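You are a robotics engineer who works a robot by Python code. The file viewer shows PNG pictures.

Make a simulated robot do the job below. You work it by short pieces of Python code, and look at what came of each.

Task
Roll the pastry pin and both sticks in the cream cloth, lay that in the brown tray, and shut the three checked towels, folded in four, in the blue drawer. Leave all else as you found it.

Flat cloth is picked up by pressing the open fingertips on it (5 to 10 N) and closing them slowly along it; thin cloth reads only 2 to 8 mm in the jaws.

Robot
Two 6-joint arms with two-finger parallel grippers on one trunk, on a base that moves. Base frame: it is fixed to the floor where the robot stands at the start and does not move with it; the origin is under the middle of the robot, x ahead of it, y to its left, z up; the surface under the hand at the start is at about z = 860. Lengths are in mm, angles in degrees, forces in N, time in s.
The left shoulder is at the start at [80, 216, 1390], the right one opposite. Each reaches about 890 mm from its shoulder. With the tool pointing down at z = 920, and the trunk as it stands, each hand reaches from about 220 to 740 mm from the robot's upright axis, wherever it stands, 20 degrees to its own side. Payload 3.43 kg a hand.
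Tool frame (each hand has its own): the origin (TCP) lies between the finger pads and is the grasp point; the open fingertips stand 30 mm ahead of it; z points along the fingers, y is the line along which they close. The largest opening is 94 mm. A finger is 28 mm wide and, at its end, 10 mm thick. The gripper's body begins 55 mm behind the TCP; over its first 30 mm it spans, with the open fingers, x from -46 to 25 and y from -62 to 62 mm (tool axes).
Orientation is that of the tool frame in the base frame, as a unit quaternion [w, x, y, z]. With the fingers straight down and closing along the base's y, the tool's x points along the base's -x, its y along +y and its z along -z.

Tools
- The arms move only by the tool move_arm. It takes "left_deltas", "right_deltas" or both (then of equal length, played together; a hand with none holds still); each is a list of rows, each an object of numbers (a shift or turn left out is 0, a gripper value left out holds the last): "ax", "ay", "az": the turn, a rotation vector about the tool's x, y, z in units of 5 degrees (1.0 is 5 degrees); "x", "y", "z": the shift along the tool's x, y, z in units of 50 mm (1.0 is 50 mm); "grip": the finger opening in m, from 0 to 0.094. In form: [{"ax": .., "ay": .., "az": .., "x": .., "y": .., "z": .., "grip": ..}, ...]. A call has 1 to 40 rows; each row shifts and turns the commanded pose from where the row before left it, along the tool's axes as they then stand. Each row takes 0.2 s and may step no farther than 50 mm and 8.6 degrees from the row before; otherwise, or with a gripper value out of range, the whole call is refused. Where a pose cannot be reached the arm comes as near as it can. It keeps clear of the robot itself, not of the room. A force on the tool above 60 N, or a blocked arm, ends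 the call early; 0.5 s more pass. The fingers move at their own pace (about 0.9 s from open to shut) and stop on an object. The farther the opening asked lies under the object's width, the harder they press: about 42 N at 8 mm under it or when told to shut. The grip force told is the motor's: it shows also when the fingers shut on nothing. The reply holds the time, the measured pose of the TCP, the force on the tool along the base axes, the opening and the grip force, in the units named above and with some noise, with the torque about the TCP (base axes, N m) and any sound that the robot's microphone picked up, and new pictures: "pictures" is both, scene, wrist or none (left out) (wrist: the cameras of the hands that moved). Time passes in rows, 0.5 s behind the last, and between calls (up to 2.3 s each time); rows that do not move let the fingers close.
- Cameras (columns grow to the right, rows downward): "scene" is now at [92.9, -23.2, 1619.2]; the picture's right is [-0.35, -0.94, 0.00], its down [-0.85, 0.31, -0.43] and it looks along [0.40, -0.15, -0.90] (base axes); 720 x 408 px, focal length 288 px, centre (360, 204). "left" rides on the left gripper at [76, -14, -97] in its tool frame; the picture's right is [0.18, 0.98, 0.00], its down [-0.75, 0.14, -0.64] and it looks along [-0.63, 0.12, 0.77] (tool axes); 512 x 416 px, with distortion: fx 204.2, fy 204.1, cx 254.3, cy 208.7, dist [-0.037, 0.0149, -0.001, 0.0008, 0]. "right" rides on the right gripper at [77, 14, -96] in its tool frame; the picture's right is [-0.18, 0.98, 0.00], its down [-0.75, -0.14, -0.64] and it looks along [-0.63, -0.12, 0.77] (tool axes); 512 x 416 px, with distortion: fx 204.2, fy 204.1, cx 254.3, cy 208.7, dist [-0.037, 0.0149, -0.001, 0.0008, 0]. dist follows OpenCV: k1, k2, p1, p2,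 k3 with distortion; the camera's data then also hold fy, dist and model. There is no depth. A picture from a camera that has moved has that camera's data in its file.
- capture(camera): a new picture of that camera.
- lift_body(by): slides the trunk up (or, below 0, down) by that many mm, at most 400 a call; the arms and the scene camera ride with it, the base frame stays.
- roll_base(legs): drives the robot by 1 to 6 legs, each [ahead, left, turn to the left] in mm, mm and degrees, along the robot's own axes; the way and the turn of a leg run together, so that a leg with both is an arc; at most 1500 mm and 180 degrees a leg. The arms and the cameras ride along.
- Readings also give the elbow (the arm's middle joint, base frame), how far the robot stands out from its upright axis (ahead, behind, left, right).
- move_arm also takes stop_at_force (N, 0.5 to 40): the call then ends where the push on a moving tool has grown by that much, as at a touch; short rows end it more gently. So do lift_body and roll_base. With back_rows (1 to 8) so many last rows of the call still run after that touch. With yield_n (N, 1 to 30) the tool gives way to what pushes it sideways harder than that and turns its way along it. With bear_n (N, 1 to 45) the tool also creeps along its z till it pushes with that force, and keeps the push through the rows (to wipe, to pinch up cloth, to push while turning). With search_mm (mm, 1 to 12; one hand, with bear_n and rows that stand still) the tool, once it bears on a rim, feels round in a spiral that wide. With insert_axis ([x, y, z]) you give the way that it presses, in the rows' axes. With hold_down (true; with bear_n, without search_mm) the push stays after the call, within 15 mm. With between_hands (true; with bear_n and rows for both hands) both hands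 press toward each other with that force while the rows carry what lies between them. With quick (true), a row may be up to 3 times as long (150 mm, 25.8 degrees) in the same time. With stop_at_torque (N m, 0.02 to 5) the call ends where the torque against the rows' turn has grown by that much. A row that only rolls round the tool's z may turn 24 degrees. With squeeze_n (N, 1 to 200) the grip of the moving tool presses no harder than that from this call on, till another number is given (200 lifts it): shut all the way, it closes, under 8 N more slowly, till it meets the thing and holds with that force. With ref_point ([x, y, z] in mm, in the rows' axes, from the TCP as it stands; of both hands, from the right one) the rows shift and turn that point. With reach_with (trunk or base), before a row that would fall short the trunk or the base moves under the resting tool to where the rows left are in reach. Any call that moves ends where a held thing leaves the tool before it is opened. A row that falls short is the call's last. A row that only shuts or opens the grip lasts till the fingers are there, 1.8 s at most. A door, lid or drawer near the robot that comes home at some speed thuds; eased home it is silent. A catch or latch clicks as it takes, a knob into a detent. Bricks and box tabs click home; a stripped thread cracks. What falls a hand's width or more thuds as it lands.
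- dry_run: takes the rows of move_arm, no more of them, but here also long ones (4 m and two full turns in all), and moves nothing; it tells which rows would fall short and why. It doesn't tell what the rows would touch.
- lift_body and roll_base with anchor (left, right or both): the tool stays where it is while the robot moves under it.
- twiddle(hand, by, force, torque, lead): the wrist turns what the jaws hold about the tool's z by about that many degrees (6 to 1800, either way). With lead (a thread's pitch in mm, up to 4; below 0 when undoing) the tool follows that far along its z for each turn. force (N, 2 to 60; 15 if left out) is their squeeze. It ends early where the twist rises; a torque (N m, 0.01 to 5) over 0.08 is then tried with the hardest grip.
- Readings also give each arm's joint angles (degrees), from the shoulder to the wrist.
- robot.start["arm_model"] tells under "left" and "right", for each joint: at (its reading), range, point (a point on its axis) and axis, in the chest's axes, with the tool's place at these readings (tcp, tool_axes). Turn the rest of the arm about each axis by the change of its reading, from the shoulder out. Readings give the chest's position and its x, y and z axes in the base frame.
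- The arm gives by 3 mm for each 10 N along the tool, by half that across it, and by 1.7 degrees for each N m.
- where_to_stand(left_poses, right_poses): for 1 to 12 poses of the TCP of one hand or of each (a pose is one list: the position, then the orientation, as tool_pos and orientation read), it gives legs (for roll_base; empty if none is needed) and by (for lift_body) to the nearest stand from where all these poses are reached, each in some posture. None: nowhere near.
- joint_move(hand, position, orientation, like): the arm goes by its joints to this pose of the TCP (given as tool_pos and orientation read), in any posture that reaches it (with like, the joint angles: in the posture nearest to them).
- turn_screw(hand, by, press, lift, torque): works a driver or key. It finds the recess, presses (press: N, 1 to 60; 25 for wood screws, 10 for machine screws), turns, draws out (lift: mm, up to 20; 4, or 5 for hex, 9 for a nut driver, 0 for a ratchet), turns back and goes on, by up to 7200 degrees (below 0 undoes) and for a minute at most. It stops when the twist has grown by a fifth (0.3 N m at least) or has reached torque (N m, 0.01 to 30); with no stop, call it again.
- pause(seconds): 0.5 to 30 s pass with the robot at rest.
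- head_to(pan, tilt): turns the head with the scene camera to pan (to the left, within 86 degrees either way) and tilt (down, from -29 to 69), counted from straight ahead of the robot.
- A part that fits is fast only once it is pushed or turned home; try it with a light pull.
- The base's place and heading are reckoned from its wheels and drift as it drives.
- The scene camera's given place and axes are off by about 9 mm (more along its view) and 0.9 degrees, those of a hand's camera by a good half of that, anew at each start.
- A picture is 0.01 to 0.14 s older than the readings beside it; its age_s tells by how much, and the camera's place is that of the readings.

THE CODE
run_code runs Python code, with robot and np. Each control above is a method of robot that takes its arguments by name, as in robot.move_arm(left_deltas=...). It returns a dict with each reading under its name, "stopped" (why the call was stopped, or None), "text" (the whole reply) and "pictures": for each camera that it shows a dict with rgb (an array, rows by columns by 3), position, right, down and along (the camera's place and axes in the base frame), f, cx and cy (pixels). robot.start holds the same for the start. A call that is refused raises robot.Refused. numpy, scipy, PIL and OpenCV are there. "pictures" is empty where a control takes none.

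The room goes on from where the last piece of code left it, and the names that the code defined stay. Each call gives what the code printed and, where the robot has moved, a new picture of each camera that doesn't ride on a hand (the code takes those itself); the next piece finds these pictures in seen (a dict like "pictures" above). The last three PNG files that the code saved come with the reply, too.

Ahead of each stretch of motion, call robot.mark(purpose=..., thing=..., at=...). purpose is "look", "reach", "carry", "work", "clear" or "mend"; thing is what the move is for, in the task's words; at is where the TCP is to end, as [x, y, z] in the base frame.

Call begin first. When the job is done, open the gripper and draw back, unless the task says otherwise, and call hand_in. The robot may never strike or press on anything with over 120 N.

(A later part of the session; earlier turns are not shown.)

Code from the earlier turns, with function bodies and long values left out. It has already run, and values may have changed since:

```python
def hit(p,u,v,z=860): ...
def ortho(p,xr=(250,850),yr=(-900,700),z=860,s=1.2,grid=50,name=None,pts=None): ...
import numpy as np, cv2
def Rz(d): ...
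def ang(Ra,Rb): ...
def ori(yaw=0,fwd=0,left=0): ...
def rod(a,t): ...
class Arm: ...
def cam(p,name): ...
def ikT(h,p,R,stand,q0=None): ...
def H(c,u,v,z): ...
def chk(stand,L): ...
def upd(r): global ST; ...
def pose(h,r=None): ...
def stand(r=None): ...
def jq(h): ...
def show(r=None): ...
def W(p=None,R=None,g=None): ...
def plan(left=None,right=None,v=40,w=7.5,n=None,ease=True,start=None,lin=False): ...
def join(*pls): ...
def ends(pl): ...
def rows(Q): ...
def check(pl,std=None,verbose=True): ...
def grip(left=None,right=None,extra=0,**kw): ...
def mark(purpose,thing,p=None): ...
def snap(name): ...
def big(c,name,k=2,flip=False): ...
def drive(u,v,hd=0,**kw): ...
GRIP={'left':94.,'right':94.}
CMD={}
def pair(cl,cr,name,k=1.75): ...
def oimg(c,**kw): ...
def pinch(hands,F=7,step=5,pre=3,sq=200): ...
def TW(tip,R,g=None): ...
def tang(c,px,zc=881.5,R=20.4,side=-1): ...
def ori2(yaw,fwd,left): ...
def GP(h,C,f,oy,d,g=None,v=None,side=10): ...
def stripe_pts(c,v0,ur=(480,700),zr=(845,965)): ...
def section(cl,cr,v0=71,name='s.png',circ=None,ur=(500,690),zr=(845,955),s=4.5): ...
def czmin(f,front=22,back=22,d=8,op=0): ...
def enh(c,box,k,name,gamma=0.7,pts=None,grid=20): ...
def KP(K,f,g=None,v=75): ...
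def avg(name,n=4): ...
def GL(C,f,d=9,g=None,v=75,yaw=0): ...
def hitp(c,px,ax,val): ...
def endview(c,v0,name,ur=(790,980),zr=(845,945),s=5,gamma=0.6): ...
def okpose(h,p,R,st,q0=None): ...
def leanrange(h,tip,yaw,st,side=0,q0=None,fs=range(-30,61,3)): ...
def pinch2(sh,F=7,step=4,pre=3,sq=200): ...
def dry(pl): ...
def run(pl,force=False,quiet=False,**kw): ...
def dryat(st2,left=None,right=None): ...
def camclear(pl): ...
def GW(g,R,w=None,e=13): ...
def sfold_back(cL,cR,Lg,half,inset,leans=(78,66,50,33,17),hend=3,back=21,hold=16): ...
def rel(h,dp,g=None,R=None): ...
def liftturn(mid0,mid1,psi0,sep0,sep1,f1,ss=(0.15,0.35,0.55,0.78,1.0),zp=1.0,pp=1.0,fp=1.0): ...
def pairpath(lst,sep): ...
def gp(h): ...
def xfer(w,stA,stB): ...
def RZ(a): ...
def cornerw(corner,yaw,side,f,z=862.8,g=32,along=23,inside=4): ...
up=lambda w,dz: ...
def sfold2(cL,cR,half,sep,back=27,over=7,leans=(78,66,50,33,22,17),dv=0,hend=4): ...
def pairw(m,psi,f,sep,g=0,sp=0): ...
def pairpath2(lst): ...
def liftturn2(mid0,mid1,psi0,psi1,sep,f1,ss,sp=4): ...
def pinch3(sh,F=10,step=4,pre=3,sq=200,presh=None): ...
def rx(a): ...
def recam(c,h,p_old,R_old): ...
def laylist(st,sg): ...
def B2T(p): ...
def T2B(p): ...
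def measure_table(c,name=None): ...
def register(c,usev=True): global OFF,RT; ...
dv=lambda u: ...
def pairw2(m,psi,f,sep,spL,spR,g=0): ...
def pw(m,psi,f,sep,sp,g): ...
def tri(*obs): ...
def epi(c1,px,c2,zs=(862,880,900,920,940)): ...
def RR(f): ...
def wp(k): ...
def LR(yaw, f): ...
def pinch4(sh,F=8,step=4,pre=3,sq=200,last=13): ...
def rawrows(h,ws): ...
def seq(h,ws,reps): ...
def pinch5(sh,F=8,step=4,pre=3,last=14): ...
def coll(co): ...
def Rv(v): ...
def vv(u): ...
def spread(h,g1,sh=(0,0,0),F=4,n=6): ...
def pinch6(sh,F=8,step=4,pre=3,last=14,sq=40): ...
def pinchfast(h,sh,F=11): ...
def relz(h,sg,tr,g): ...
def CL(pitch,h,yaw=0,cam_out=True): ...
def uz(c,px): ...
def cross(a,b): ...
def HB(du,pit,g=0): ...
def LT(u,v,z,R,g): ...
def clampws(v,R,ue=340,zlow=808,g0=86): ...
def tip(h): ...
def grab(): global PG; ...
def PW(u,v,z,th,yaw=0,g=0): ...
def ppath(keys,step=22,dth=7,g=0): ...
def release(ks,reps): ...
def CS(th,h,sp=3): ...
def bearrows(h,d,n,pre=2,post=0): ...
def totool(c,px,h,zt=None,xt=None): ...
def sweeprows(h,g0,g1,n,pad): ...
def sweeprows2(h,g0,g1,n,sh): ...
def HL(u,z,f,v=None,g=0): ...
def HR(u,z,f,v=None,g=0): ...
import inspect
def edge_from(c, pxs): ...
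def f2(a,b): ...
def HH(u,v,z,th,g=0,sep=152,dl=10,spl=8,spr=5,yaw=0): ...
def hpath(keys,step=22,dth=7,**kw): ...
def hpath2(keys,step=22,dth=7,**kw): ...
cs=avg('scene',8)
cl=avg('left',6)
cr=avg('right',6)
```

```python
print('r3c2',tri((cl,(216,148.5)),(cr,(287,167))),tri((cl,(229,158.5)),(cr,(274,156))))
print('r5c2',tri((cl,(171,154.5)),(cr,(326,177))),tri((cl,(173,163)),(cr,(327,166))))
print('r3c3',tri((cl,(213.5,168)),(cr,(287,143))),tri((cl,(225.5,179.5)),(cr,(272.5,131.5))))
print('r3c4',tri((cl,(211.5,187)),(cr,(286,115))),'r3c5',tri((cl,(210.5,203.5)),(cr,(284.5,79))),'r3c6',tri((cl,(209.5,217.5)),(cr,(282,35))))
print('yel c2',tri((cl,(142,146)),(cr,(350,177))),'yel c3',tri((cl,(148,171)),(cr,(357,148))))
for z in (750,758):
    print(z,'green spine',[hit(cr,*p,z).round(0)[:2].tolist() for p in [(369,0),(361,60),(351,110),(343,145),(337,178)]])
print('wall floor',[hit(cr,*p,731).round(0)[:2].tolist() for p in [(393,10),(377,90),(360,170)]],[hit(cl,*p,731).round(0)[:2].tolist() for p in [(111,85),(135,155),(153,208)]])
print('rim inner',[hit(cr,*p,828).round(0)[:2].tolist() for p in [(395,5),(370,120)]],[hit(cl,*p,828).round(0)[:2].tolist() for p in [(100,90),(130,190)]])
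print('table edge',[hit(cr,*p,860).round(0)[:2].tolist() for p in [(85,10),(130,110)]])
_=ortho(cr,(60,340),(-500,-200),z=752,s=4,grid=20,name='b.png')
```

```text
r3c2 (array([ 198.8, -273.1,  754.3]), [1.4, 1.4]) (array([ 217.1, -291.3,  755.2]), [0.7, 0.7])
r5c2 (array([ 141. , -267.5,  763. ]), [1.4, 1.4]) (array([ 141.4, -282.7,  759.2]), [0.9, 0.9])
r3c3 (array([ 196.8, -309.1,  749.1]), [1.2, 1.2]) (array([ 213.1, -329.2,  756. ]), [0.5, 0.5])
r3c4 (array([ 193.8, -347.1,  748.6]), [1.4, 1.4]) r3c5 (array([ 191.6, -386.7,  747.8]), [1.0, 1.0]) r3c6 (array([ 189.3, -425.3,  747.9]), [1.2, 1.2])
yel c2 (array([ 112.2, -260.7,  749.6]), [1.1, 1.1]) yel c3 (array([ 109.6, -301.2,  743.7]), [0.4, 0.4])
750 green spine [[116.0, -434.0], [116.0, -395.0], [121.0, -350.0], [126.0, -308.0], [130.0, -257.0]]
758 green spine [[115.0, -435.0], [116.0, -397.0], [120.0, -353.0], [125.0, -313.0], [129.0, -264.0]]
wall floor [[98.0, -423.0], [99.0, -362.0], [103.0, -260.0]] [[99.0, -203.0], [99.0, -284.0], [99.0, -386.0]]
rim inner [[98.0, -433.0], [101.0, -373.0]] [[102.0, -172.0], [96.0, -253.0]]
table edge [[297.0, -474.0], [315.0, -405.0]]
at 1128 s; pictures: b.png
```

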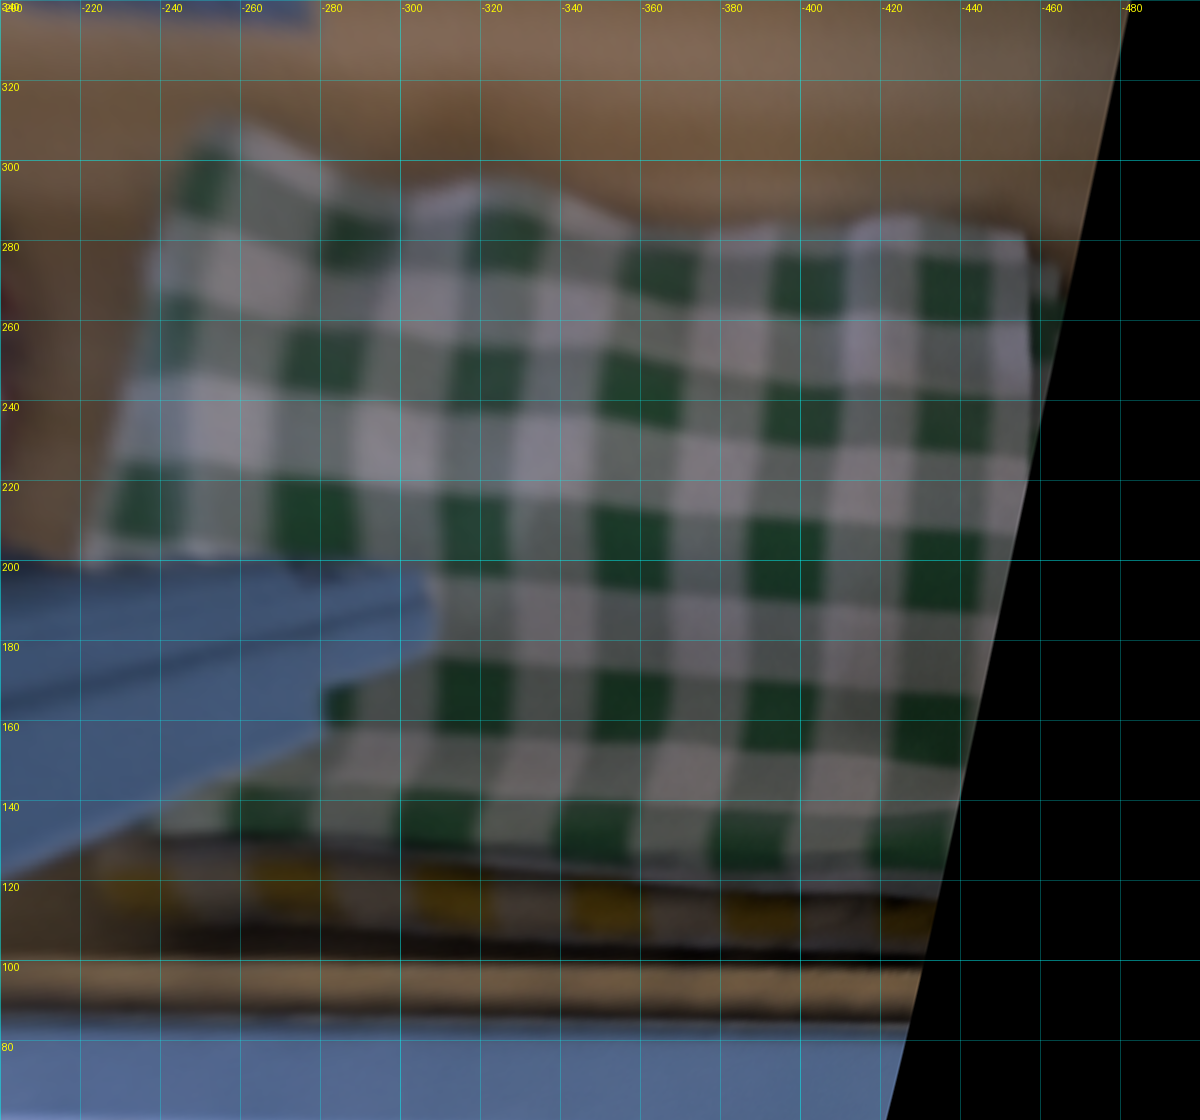

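```python
def H2(u,v,z,th,g=0,sep=160,yaw=0,sp=2,dl=0): return HH(u,v,z,th,g=g,sep=sep,dl=dl,spl=sp,spr=sp,yaw=yaw)
mark('mend','green checked towel',[255,-343,768])
a=H2(195,-335,820,80,40); b=H2(210,-343,756,90,36)
pl=plan(left=[a['left'],b['left']],right=[a['right'],b['right']],v=25,w=7)
r=run(pl,quiet=True)
c=H2(210,-343,734,90,36)
r=run({h:seq(h,[c[h]],[8]) for h in c},quiet=True,stop_at_force=5); print(tip('left'),tip('right'))
```

```text
left p [ 210.4 -262.4  771.6] z [-0.   -0.04 -1.  ] y [ 1. -0. -0.] w 36.5 gf 0.1 F [-0.4 -0.8  2.1] q [-23  19  41   2 -59 -68]
right p [ 210.4 -425.   771.6] z [-0.01  0.04 -1.  ] y [-1.   -0.    0.01] w 34.3 gf 0.0 F [0.2 1.3 1.5] q [-14  14  48   3 -62 -77]
stand [-246.2 -312.3   -0.2 1499.4] t 1132.3 stopped stopped in row 8 (right hand): the force on the tool changed by as much as was asked; the commanded pose now lies on the row's line, as far along as the tool got ["left joints allow a turn about the tool's z of: [100.0, -240.0]", "right joints allow a turn about the tool's z of: [250.0, -90.0]", "stopped in row 8 (right hand): the force on the tool changed by as much as was asked; the commanded pose now lies on the row's line, as far along as the tool got"]
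[ 210.36538961 -263.44093631  741.6187947 ] [ 210.21303864 -423.83942876  741.62461272]
at 1132 s; pictures: scene
```

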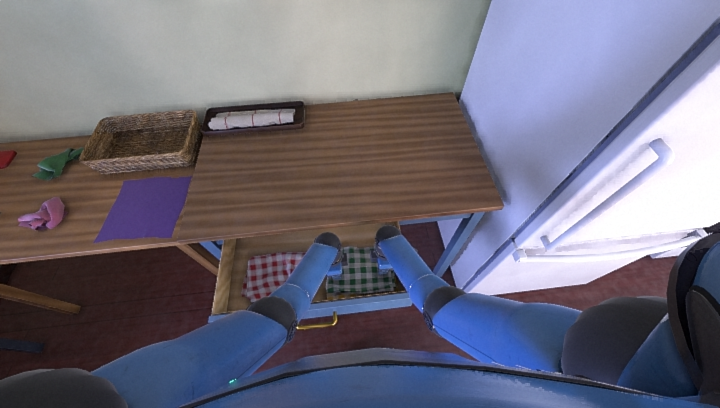

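```python
ws=[H2(210,-343,740,90,36),H2(255,-343,740,90,36),H2(250,-343,775,90,40),H2(195,-343,790,90,46)]
pl={h:seq(h,[w[h] for w in ws],[1,6,2,4]) for h in ('left','right')}
r=run(pl,quiet=True); show()
cs=avg('scene',6); cl=avg('left',6); cr=avg('right',6)
pair(cl,cr,'c.png'); _=ortho(cs,(60,420),(-520,-160),z=750,s=3.5,grid=20,name='b.png')
```

```text
Traceback (most recent call last):
  File "code429", line 3, in <module>
    r=run(pl,quiet=True); show()
  File "code95", line 6, in run
    raise RuntimeError('dry: '+d['text'][:700])
RuntimeError: dry: left hand would fall short: row 7 (row 7: the arm is stretched; short by 6.0 mm and 0.0 degrees; another posture of the arm reaches the last pose; with reach_with the robot looks for a place from which the rows are in reach)
at 1132 s; pictures: scene
```

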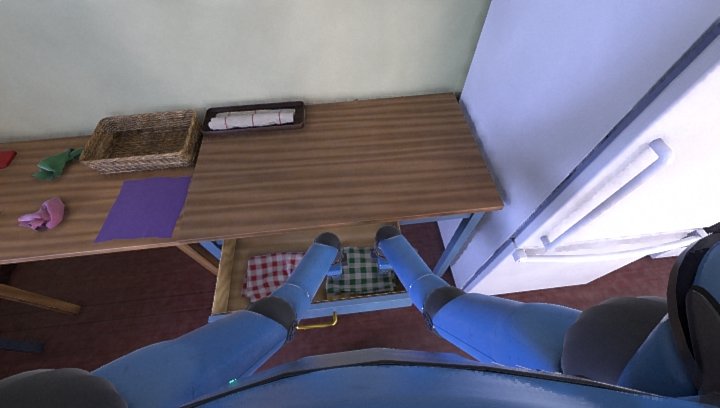

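```python
ws=[H2(210,-343,740,90,36),H2(246,-343,740.3,89,36),H2(241,-343,775,89,40),H2(185,-343,795,90,48)]
pl={h:seq(h,[w[h] for w in ws],[1,5,2,4]) for h in ('left','right')}
r=run(pl,quiet=True); show()
cs=avg('scene',6); cl=avg('left',6); cr=avg('right',6)
pair(cl,cr,'c.png'); _=ortho(cs,(60,420),(-520,-160),z=750,s=3.5,grid=20,name='b.png')
```

```text
left p [ 185.1 -261.6  824.5] z [-0.   -0.04 -1.  ] y [ 1.    0.01 -0.  ] w 48.5 gf 0.1 F [ 0.1  0.5 -0.8] q [-24   8  68   2 -75 -66]
right p [ 185.1 -423.8  824.4] z [ 0.    0.03 -1.  ] y [-1. -0. -0.] w 46.3 gf 0.1 F [ 1.1  0.6 -1.4] q [-16   4  72   2 -76 -75]
stand [-244.8 -312.5   -0.2 1499.4] t 1135.4 stopped None ["left joints allow a turn about the tool's z of: [100.0, -230.0]", "right joints allow a turn about the tool's z of: [240.0, -90.0]"]
at 1135 s; pictures: scene, c.png, b.png
```

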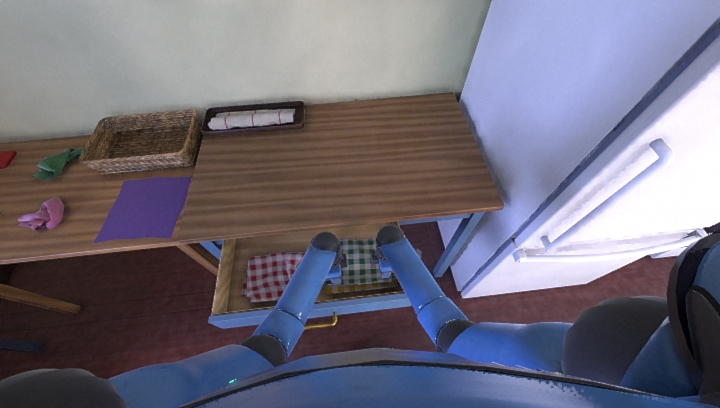

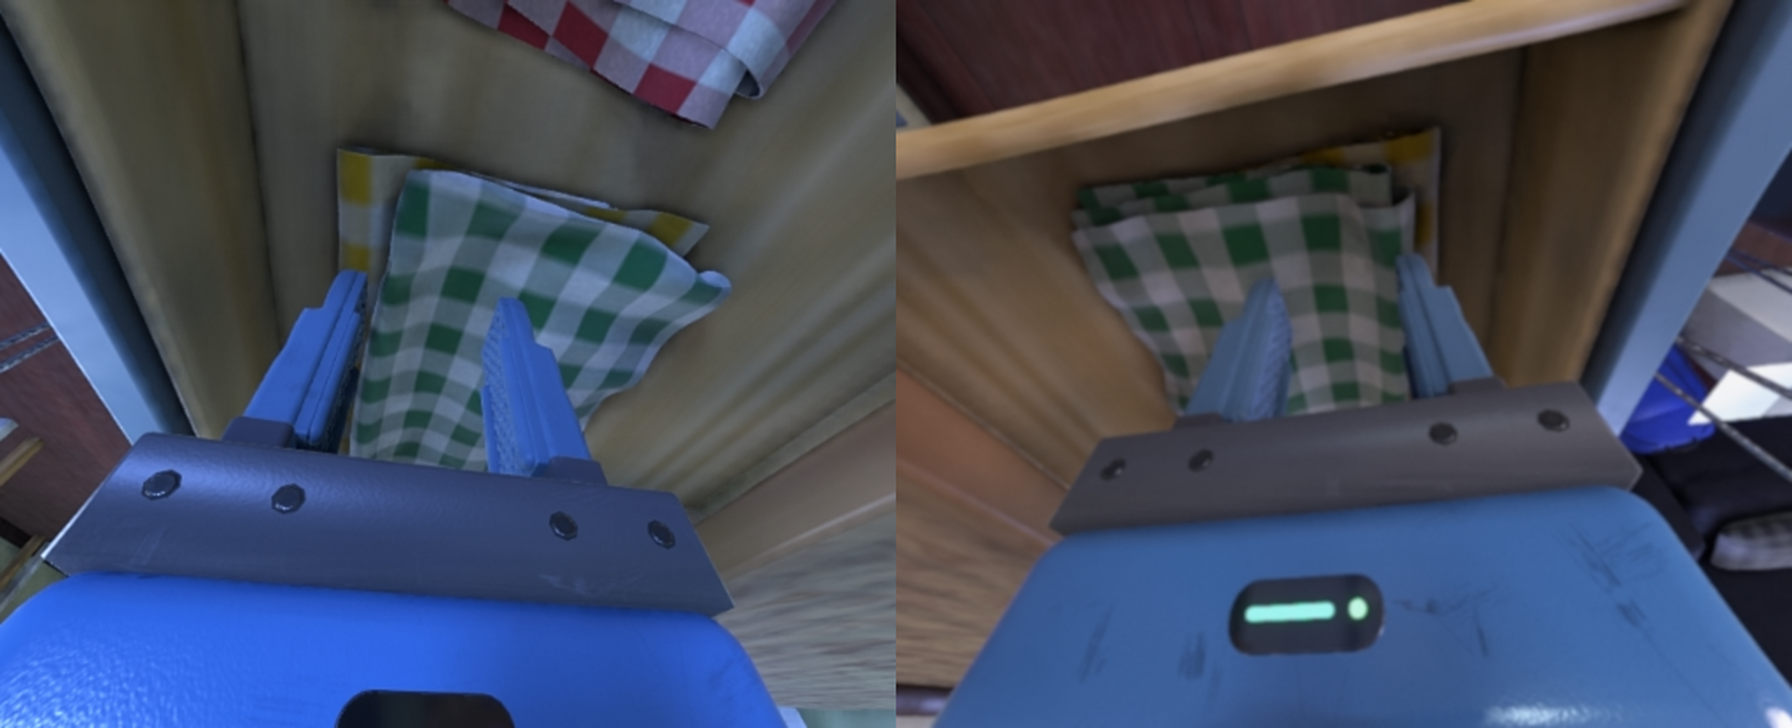

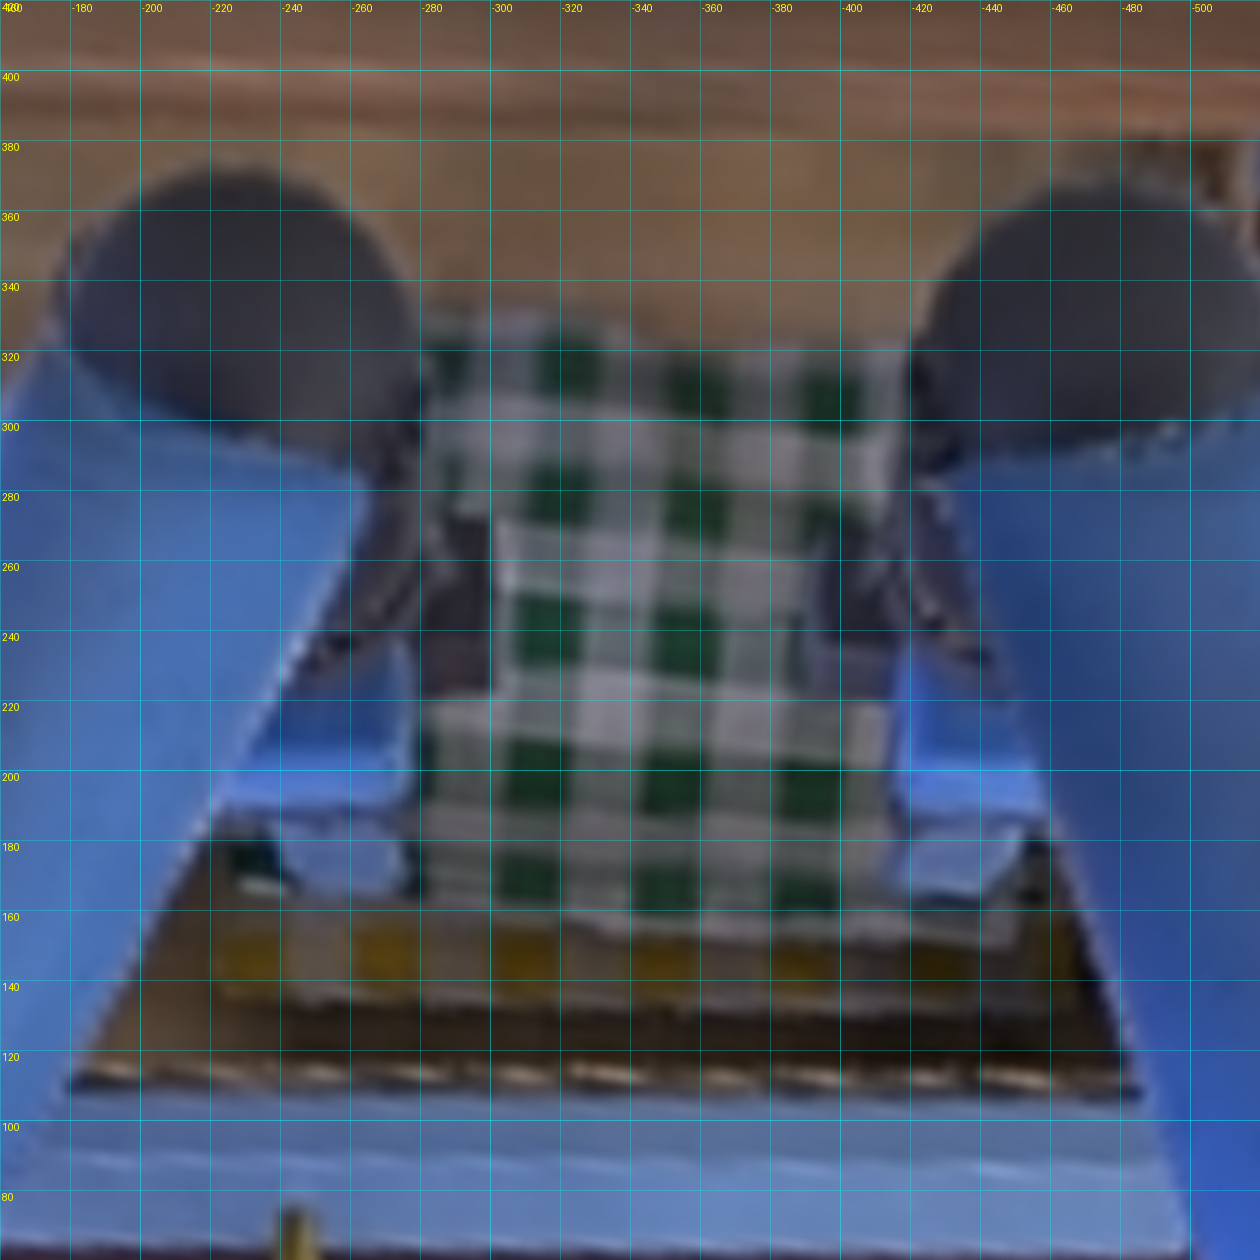

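```python
def FT(h,u,v,z,th,g,gpos=None,yaw=0,sp=2):
    """waypoint from the far finger's inner tip"""
    R=RZ(yaw)@CS(th,h,sp); f=R[:,1]*np.sign(R[0,1]); gp=g if gpos is None else gpos
    return TW(np.array([u,v,z],float)-f*gp/2,R,g)
def sweep2(F,g0,th,n=7,yaw=0,gend=11):
    pl={}
    for h in F:
        gs=np.linspace(g0[h],gend,n+1); ws=[FT(h,*F[h],th,gs[i],gpos=gs[i-1],yaw=yaw) for i in range(1,n+1)]
        ws+=[FT(h,*F[h],th,0,gpos=gend,yaw=yaw),FT(h,*F[h],th,0,gpos=8,yaw=yaw),FT(h,*F[h],th,0,gpos=8,yaw=yaw)]
        pl[h]=seq(h,ws,[1]*len(ws))
    return pl
mark('reach','green checked towel',[200,-343,772])
F={'left':(205,-262,742),'right':(201,-422,742)}; g0={'left':46,'right':55}
pl={h:seq(h,[FT(h,F[h][0],F[h][1],775,95,g0[h],yaw=-4),FT(h,*F[h],95,g0[h],yaw=-4)],[3,5]) for h in F}
print(dryat(stand(),left=[FT('left',*F['left'],95,8,yaw=-4)],right=[FT('right',*F['right'],95,8,yaw=-4)]))
r=run(pl,quiet=True); show()
cl=avg('left',4); cr=avg('right',4); pair(cl,cr,'c.png')
```

```text
every row is in reach
left p [ 185.2 -259.7  773.9] z [-0.09 -0.03 -1.  ] y [ 0.99 -0.07 -0.09] w 45.6 gf 0.1 F [-1.4 -0.7  0.7] q [-23  17  44   4 -65 -72]
right p [ 175.5 -421.4  775. ] z [-0.08  0.04 -1.  ] y [-0.99  0.07  0.09] w 55.4 gf 0.1 F [0.6 0.9 1. ] q [-16  10  54   4 -68 -72]
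stand [-246.  -312.4   -0.2 1499.4] t 1138.2 stopped None ["left joints allow a turn about the tool's z of: [100.0, -240.0]", "right joints allow a turn about the tool's z of: [240.0, -100.0]"]
at 1138 s; pictures: scene, c.png
```

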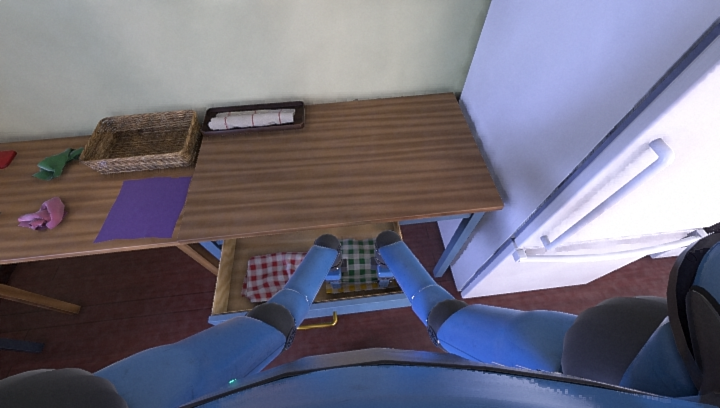

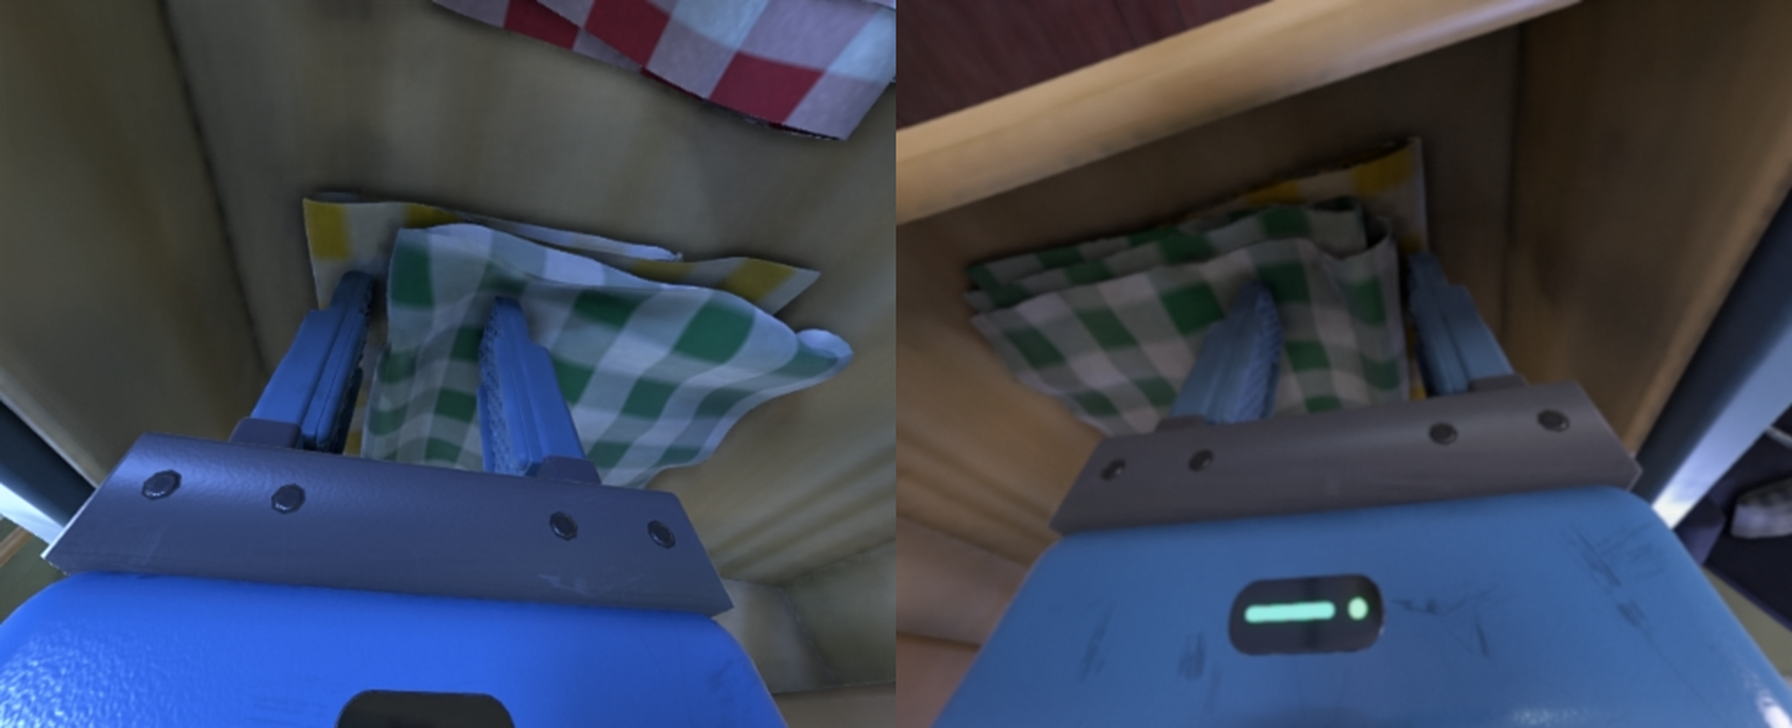

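```python
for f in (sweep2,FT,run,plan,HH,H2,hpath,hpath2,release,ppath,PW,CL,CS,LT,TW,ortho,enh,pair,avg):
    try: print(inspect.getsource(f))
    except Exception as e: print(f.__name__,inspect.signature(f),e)
print(pose('left'),pose('right'),stand(),GRIP)
```

```text
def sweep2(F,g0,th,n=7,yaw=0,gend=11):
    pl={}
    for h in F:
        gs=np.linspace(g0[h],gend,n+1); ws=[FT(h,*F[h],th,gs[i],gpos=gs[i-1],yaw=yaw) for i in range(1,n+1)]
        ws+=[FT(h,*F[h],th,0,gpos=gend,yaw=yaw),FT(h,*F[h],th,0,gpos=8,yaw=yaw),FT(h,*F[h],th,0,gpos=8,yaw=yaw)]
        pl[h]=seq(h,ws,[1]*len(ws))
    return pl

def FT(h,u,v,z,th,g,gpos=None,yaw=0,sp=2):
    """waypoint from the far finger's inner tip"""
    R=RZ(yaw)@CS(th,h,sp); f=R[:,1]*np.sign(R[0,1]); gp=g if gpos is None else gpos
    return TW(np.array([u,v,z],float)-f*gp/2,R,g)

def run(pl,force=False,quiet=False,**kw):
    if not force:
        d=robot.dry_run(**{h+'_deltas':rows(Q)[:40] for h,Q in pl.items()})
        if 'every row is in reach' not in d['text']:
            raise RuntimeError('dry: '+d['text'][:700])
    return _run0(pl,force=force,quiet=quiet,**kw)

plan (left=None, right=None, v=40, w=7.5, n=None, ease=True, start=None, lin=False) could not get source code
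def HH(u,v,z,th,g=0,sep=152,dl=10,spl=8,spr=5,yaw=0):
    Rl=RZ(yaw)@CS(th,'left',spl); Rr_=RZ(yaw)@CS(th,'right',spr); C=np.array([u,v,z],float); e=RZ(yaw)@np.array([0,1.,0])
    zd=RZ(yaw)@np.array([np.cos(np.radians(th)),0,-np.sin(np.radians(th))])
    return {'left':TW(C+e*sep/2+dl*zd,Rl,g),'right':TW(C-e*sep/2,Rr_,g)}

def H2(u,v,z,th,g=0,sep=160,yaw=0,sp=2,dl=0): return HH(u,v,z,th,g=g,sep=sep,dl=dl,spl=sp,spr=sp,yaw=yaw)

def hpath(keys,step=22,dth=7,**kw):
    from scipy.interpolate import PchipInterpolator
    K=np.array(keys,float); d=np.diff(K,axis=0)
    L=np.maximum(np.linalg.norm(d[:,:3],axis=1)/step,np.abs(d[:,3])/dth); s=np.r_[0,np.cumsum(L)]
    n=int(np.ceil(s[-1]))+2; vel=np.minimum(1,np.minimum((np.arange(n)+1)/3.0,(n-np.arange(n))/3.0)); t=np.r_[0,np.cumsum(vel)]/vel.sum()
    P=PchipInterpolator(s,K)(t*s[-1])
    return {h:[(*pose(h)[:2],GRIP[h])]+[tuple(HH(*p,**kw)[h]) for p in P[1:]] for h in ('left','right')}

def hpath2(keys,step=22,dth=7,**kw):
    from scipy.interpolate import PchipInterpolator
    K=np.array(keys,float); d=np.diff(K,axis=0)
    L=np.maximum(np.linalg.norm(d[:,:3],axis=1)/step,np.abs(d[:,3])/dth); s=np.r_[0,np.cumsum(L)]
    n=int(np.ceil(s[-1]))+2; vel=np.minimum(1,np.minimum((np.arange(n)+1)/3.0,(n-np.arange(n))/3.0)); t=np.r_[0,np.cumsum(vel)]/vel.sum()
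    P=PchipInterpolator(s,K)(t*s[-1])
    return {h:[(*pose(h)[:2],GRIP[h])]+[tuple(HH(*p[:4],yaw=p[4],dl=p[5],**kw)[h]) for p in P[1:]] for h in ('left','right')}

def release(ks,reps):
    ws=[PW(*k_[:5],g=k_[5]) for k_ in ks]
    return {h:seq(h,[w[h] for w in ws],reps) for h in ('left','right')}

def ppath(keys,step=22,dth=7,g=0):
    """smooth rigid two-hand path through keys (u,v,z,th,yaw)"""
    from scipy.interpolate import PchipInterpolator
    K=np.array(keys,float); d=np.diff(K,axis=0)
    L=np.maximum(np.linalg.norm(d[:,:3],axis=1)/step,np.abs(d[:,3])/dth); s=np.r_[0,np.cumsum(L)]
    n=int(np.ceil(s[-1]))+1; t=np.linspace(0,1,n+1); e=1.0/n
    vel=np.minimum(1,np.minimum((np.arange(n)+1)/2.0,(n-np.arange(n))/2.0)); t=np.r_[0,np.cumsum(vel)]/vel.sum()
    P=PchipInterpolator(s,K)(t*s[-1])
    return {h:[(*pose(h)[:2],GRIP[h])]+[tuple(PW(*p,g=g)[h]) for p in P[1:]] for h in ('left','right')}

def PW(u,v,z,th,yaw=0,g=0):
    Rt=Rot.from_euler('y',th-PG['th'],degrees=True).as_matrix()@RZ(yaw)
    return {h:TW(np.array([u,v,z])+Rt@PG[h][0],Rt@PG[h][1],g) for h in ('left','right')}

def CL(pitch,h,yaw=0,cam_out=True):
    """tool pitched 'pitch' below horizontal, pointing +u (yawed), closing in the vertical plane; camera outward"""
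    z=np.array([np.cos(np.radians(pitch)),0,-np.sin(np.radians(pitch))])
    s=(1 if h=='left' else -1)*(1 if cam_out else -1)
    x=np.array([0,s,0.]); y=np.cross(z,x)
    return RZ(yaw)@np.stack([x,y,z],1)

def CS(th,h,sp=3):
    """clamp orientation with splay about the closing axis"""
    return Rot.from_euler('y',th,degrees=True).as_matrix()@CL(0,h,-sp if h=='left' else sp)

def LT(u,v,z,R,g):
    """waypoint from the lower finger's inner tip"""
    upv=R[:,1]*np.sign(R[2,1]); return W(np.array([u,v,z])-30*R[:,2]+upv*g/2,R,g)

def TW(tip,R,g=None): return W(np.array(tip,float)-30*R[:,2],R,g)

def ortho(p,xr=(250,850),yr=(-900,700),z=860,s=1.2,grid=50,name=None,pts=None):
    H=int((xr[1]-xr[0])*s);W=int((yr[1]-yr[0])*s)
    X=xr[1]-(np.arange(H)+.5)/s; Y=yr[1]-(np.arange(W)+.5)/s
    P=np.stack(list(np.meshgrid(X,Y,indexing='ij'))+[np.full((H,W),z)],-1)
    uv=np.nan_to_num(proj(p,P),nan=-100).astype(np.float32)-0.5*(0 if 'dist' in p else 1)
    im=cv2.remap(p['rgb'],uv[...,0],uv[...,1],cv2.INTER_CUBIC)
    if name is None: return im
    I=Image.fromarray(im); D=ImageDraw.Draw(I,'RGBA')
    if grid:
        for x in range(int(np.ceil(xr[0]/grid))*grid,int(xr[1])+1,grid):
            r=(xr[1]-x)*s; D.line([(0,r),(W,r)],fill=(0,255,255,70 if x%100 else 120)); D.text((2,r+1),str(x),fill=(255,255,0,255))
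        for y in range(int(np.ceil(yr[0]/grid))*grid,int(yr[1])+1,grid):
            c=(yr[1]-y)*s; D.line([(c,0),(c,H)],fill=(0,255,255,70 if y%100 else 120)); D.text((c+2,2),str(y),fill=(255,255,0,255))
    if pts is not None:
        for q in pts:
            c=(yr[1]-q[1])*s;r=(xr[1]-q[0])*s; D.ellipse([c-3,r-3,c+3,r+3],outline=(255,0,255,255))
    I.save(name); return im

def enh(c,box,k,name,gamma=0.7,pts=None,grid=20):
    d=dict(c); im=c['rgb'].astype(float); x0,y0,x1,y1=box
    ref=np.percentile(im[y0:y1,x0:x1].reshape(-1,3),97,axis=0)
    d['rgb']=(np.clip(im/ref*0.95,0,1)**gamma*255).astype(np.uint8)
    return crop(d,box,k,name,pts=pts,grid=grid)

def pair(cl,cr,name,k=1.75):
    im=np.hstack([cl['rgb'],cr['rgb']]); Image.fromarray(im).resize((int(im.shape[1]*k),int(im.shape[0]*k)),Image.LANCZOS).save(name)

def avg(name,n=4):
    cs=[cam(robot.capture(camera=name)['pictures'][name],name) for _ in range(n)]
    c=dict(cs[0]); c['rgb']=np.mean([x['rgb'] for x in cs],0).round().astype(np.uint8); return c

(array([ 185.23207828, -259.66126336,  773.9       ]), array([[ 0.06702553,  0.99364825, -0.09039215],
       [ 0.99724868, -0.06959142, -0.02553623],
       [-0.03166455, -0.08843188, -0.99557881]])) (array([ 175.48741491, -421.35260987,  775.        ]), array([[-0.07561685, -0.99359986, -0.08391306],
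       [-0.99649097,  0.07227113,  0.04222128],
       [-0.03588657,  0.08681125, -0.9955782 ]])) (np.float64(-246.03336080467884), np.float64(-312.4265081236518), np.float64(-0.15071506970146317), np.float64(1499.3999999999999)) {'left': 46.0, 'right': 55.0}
at 1138 s; pictures: none, as the robot has not moved
```

```python
r=run(sweep2(F,g0,95,yaw=-4))
print(ST['text'][:1500])
print(tip('left'),tip('right'))
cl=avg('left',3); cr=avg('right',3); pair(cl,cr,'p.png')
```

```text
check left rows 10 err 0.1@8 min [-23.  17.  36.   4. -65. -74.] max [-22.  22.  44.   4. -62. -73.] dq 1 elbow zmin 1163 lowest 740.7
 check right rows 10 err 0.1@8 min [-15.  11.  45.   4. -68. -73.] max [-14.  16.  54.   4. -65. -72.] dq 1 elbow zmin 1150 lowest 741.0
left p [ 203.7 -261.   772.6] z [-0.09 -0.03 -1.  ] y [ 0.99 -0.07 -0.09] w 9.1 gf 28.8 F [-2.3 -1.5 -0.1] q [-22  22  36   4 -62 -74]
right p [ 198.9 -423.   771.9] z [-0.09  0.04 -1.  ] y [-0.99  0.07  0.09] w 6.7 gf 29.1 F [-1.   0.8  2. ] q [-14  16  46   4 -66 -73]
stand [-246.3 -312.2   -0.2 1499.4] t 1140.5 stopped None ["left joints allow a turn about the tool's z of: [90.0, -240.0]", "right joints allow a turn about the tool's z of: [240.0, -100.0]"]
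clock: 1140.5
left_tool_pos: [251.1, -225.9, 772.6]
left_orientation: [-0.017, 0.688, 0.724, -0.045]
left_ft_force: [-2.1, -1.8, -0.1]
left_moment: [0.19, -0.23, 0.04]
left_width: 9.1
left_gripper_force: 28.8
left_joint angles: [-21.9, 21.9, 0.0, 35.9, 4.2, -62.0, -74.0]
left_elbow: [29.0, -152.0, 1177.0]
right_tool_pos: [265.6, -387.4, 771.9]
right_orientation: [0.021, 0.723, -0.69, -0.043]
right_ft_force: [-1.1, 0.7, 2.0]
right_moment: [-0.18, 0.22, 0.11]
right_width: 6.7
right_gripper_force: 29.1
right_joint angles: [-14.3, 15.8, 0.0, 45.5, 3.8, -65.6, -73.3]
right_elbow: [41.0, -487.0, 1161.0]
left joints allow a turn about the tool's z of: [90.0, -240.0]
right joints allow a turn about the tool's z of: [240.0, -100.0]
trunk travel left (down, up): [-831.0, 9.0]
robot x, y, heading: [-188.4, -329.0, 6.5]
stands out: [520.0, 400.0, 360.0, 370.0]
chest position: [-189.6, -330.4, 1499.4]
chest axes: [[0.9932, 0.1166, 0.0002], [-0.1166, 0.9932, -0.0001], [-0.0002, 0.0001, 1.0]]
head pan, tilt: [-8.1, 57.1]
[ 200.98005048 -261.9078424   742.73886305] [ 196.24298225 -421.86226044  742.03724642]
at 1141 s; pictures: scene, p.png
```

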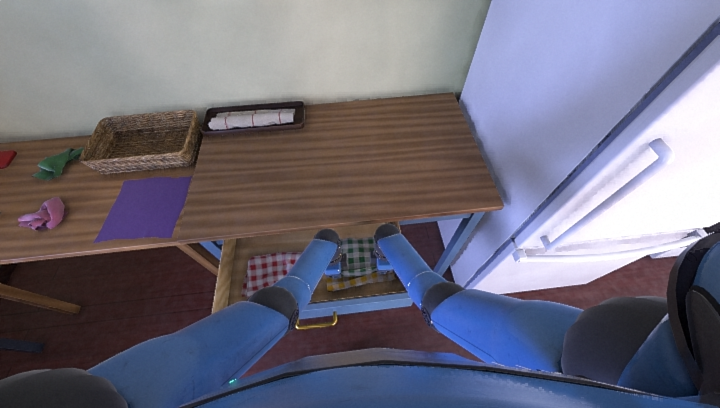

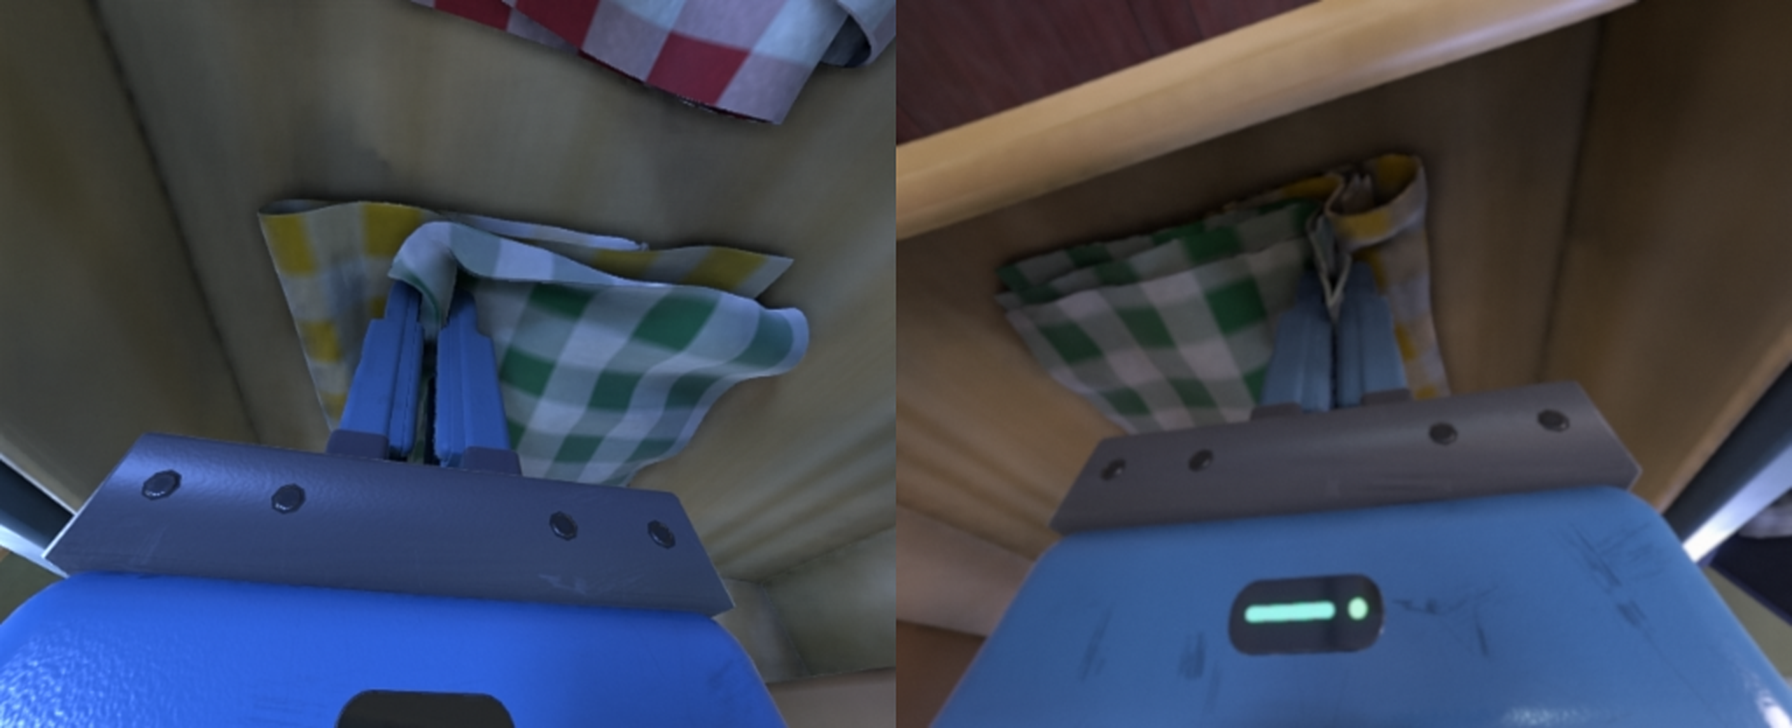

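```python
def grab2(th):
    global PG
    T={h:CMD[h][0]+30*CMD[h][1][:,2] for h in ('left','right')}
    M=(T['left']+T['right'])/2
    PG=dict(M=M,th=th,**{h:(T[h]-M,CMD[h][1].copy()) for h in T}); print(M.round(1),th,(T['left']-T['right']).round(1))
grab2(95)
M=PG['M']
mark('carry','green checked towel',[470,-190,900])
pl=ppath([(M[0],M[1],M[2],95,0),(M[0]+2,M[1]+3,M[2]+25,93,1),(M[0]+3,M[1]+8,M[2]+55,90,2)],step=12)
r=run(pl)
cl=avg('left',3); cr=avg('right',3); pair(cl,cr,'p.png')
```

```text
[ 199.  -341.7  742.3] 95 [  4. 160.   0.]
 check left rows 6 err 0.1@6 min [-22.  10.  36.   2. -75. -74.] max [-22.  22.  65.   4. -62. -70.] dq 7 elbow zmin 1149 lowest 741.4
 check right rows 6 err 0.2@1 min [-16.   8.  45.   2. -75. -73.] max [-14.  16.  68.   4. -66. -73.] dq 5 elbow zmin 1145 lowest 740.7
left p [ 200.9 -252.5  826.5] z [-0.01 -0.03 -1.  ] y [ 1.   -0.04 -0.  ] w 9.1 gf 28.8 F [ 0.4 -1.  -2. ] q [-22  10  65   2 -75 -71]
right p [ 203.3 -414.5  827. ] z [-0.    0.03 -1.  ] y [-1.    0.03  0.  ] w 6.7 gf 29.0 F [ 0.9  0.7 -2.4] q [-16   8  68   2 -76 -73]
stand [-245.8 -312.4   -0.2 1499.4] t 1142.2 stopped None ["left joints allow a turn about the tool's z of: [100.0, -240.0]", "right joints allow a turn about the tool's z of: [240.0, -100.0]"]
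at 1142 s; pictures: scene, p.png
```

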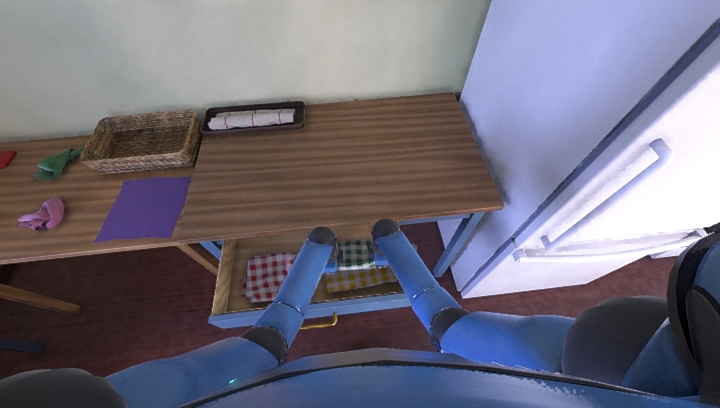

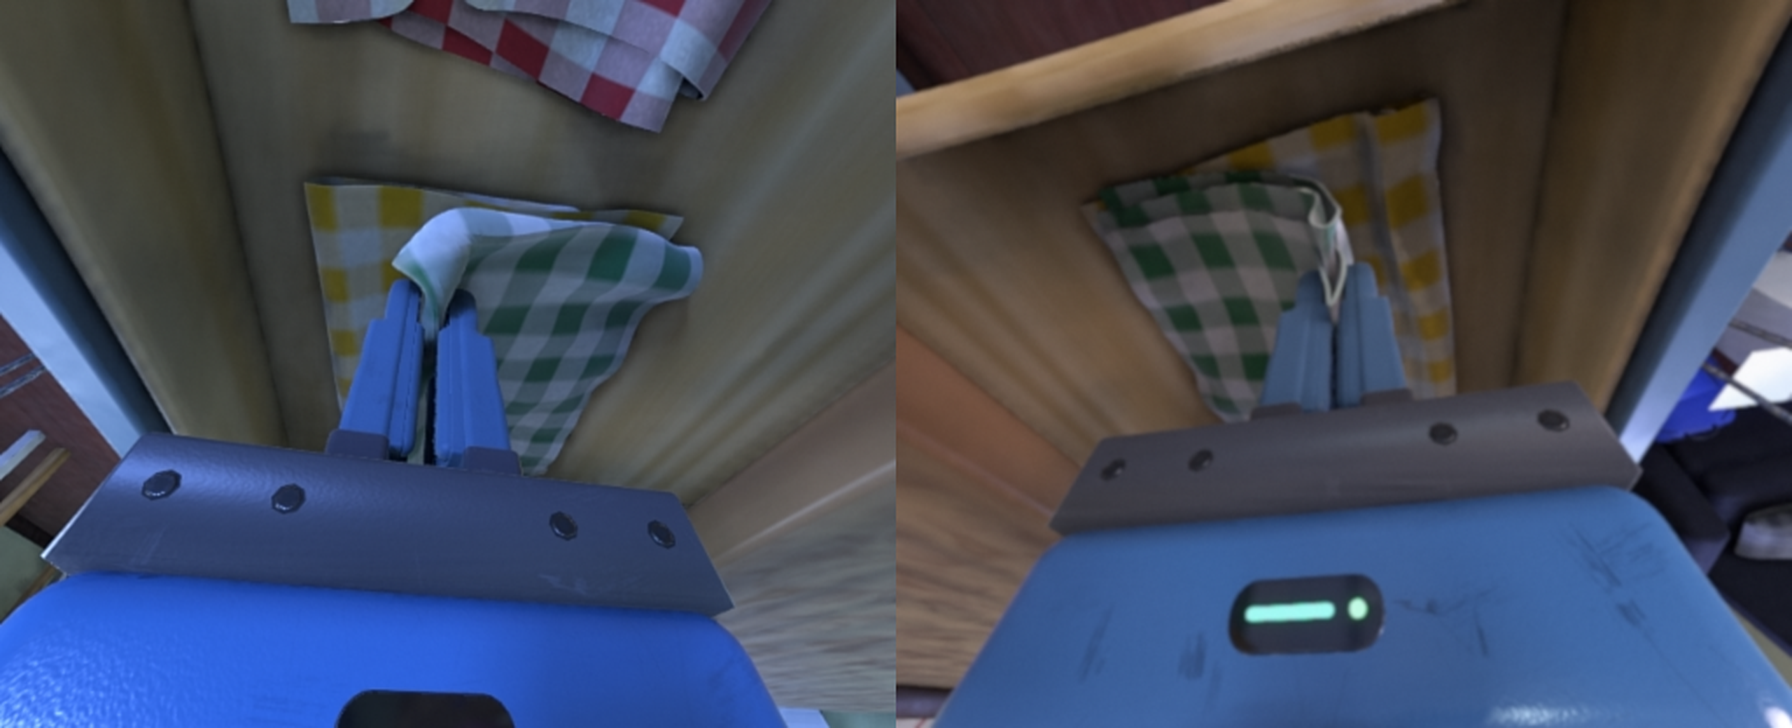

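```python
K=[(M[0]+3,M[1]+8,M[2]+55,90,2),(208,-325,870,86,4),(228,-285,950,79,4),(265,-220,1005,73,4),(315,-190,1010,70,4)]
pl=ppath(K,step=22)
r=run(pl)
cl=avg('left',3); cr=avg('right',3); pair(cl,cr,'p.png')
cs=avg('scene',4); enh(cs,(230,130,430,290),5,'s.png',0.8,grid=0)
```

```text
check left rows 16 err 0.2@16 min [-22.   1.  65.  -1. -96. -89.] max [ -1.  10. 110.   2. -75. -68.] dq 6 elbow zmin 1138 lowest 796.0
 check right rows 16 err 0.2@16 min [-32.   4.  68.  -9. -95. -73.] max [-16.  20. 100.   2. -75. -60.] dq 6 elbow zmin 1140 lowest 796.6
left p [ 299.5 -108.9 1038.3] z [ 0.34 -0.03 -0.94] y [0.94 0.   0.34] w 6.7 gf 36.9 F [ 0.3 -2.4 -0.4] q [ -1   8 104   2 -92 -89]
right p [ 306.8 -272.  1040.7] z [ 0.35  0.03 -0.94] y [-0.94  0.   -0.35] w 6.7 gf 28.3 F [ 0.4  1.1 -3.5] q [-32  20  87  -9 -89 -60]
stand [-246.5 -312.7   -0.2 1499.4] t 1146.1 stopped None ["left joints allow a turn about the tool's z of: [80.0, -260.0]", "right joints allow a turn about the tool's z of: [230.0, -110.0]"]
at 1147 s; pictures: scene, p.png, s.png
```

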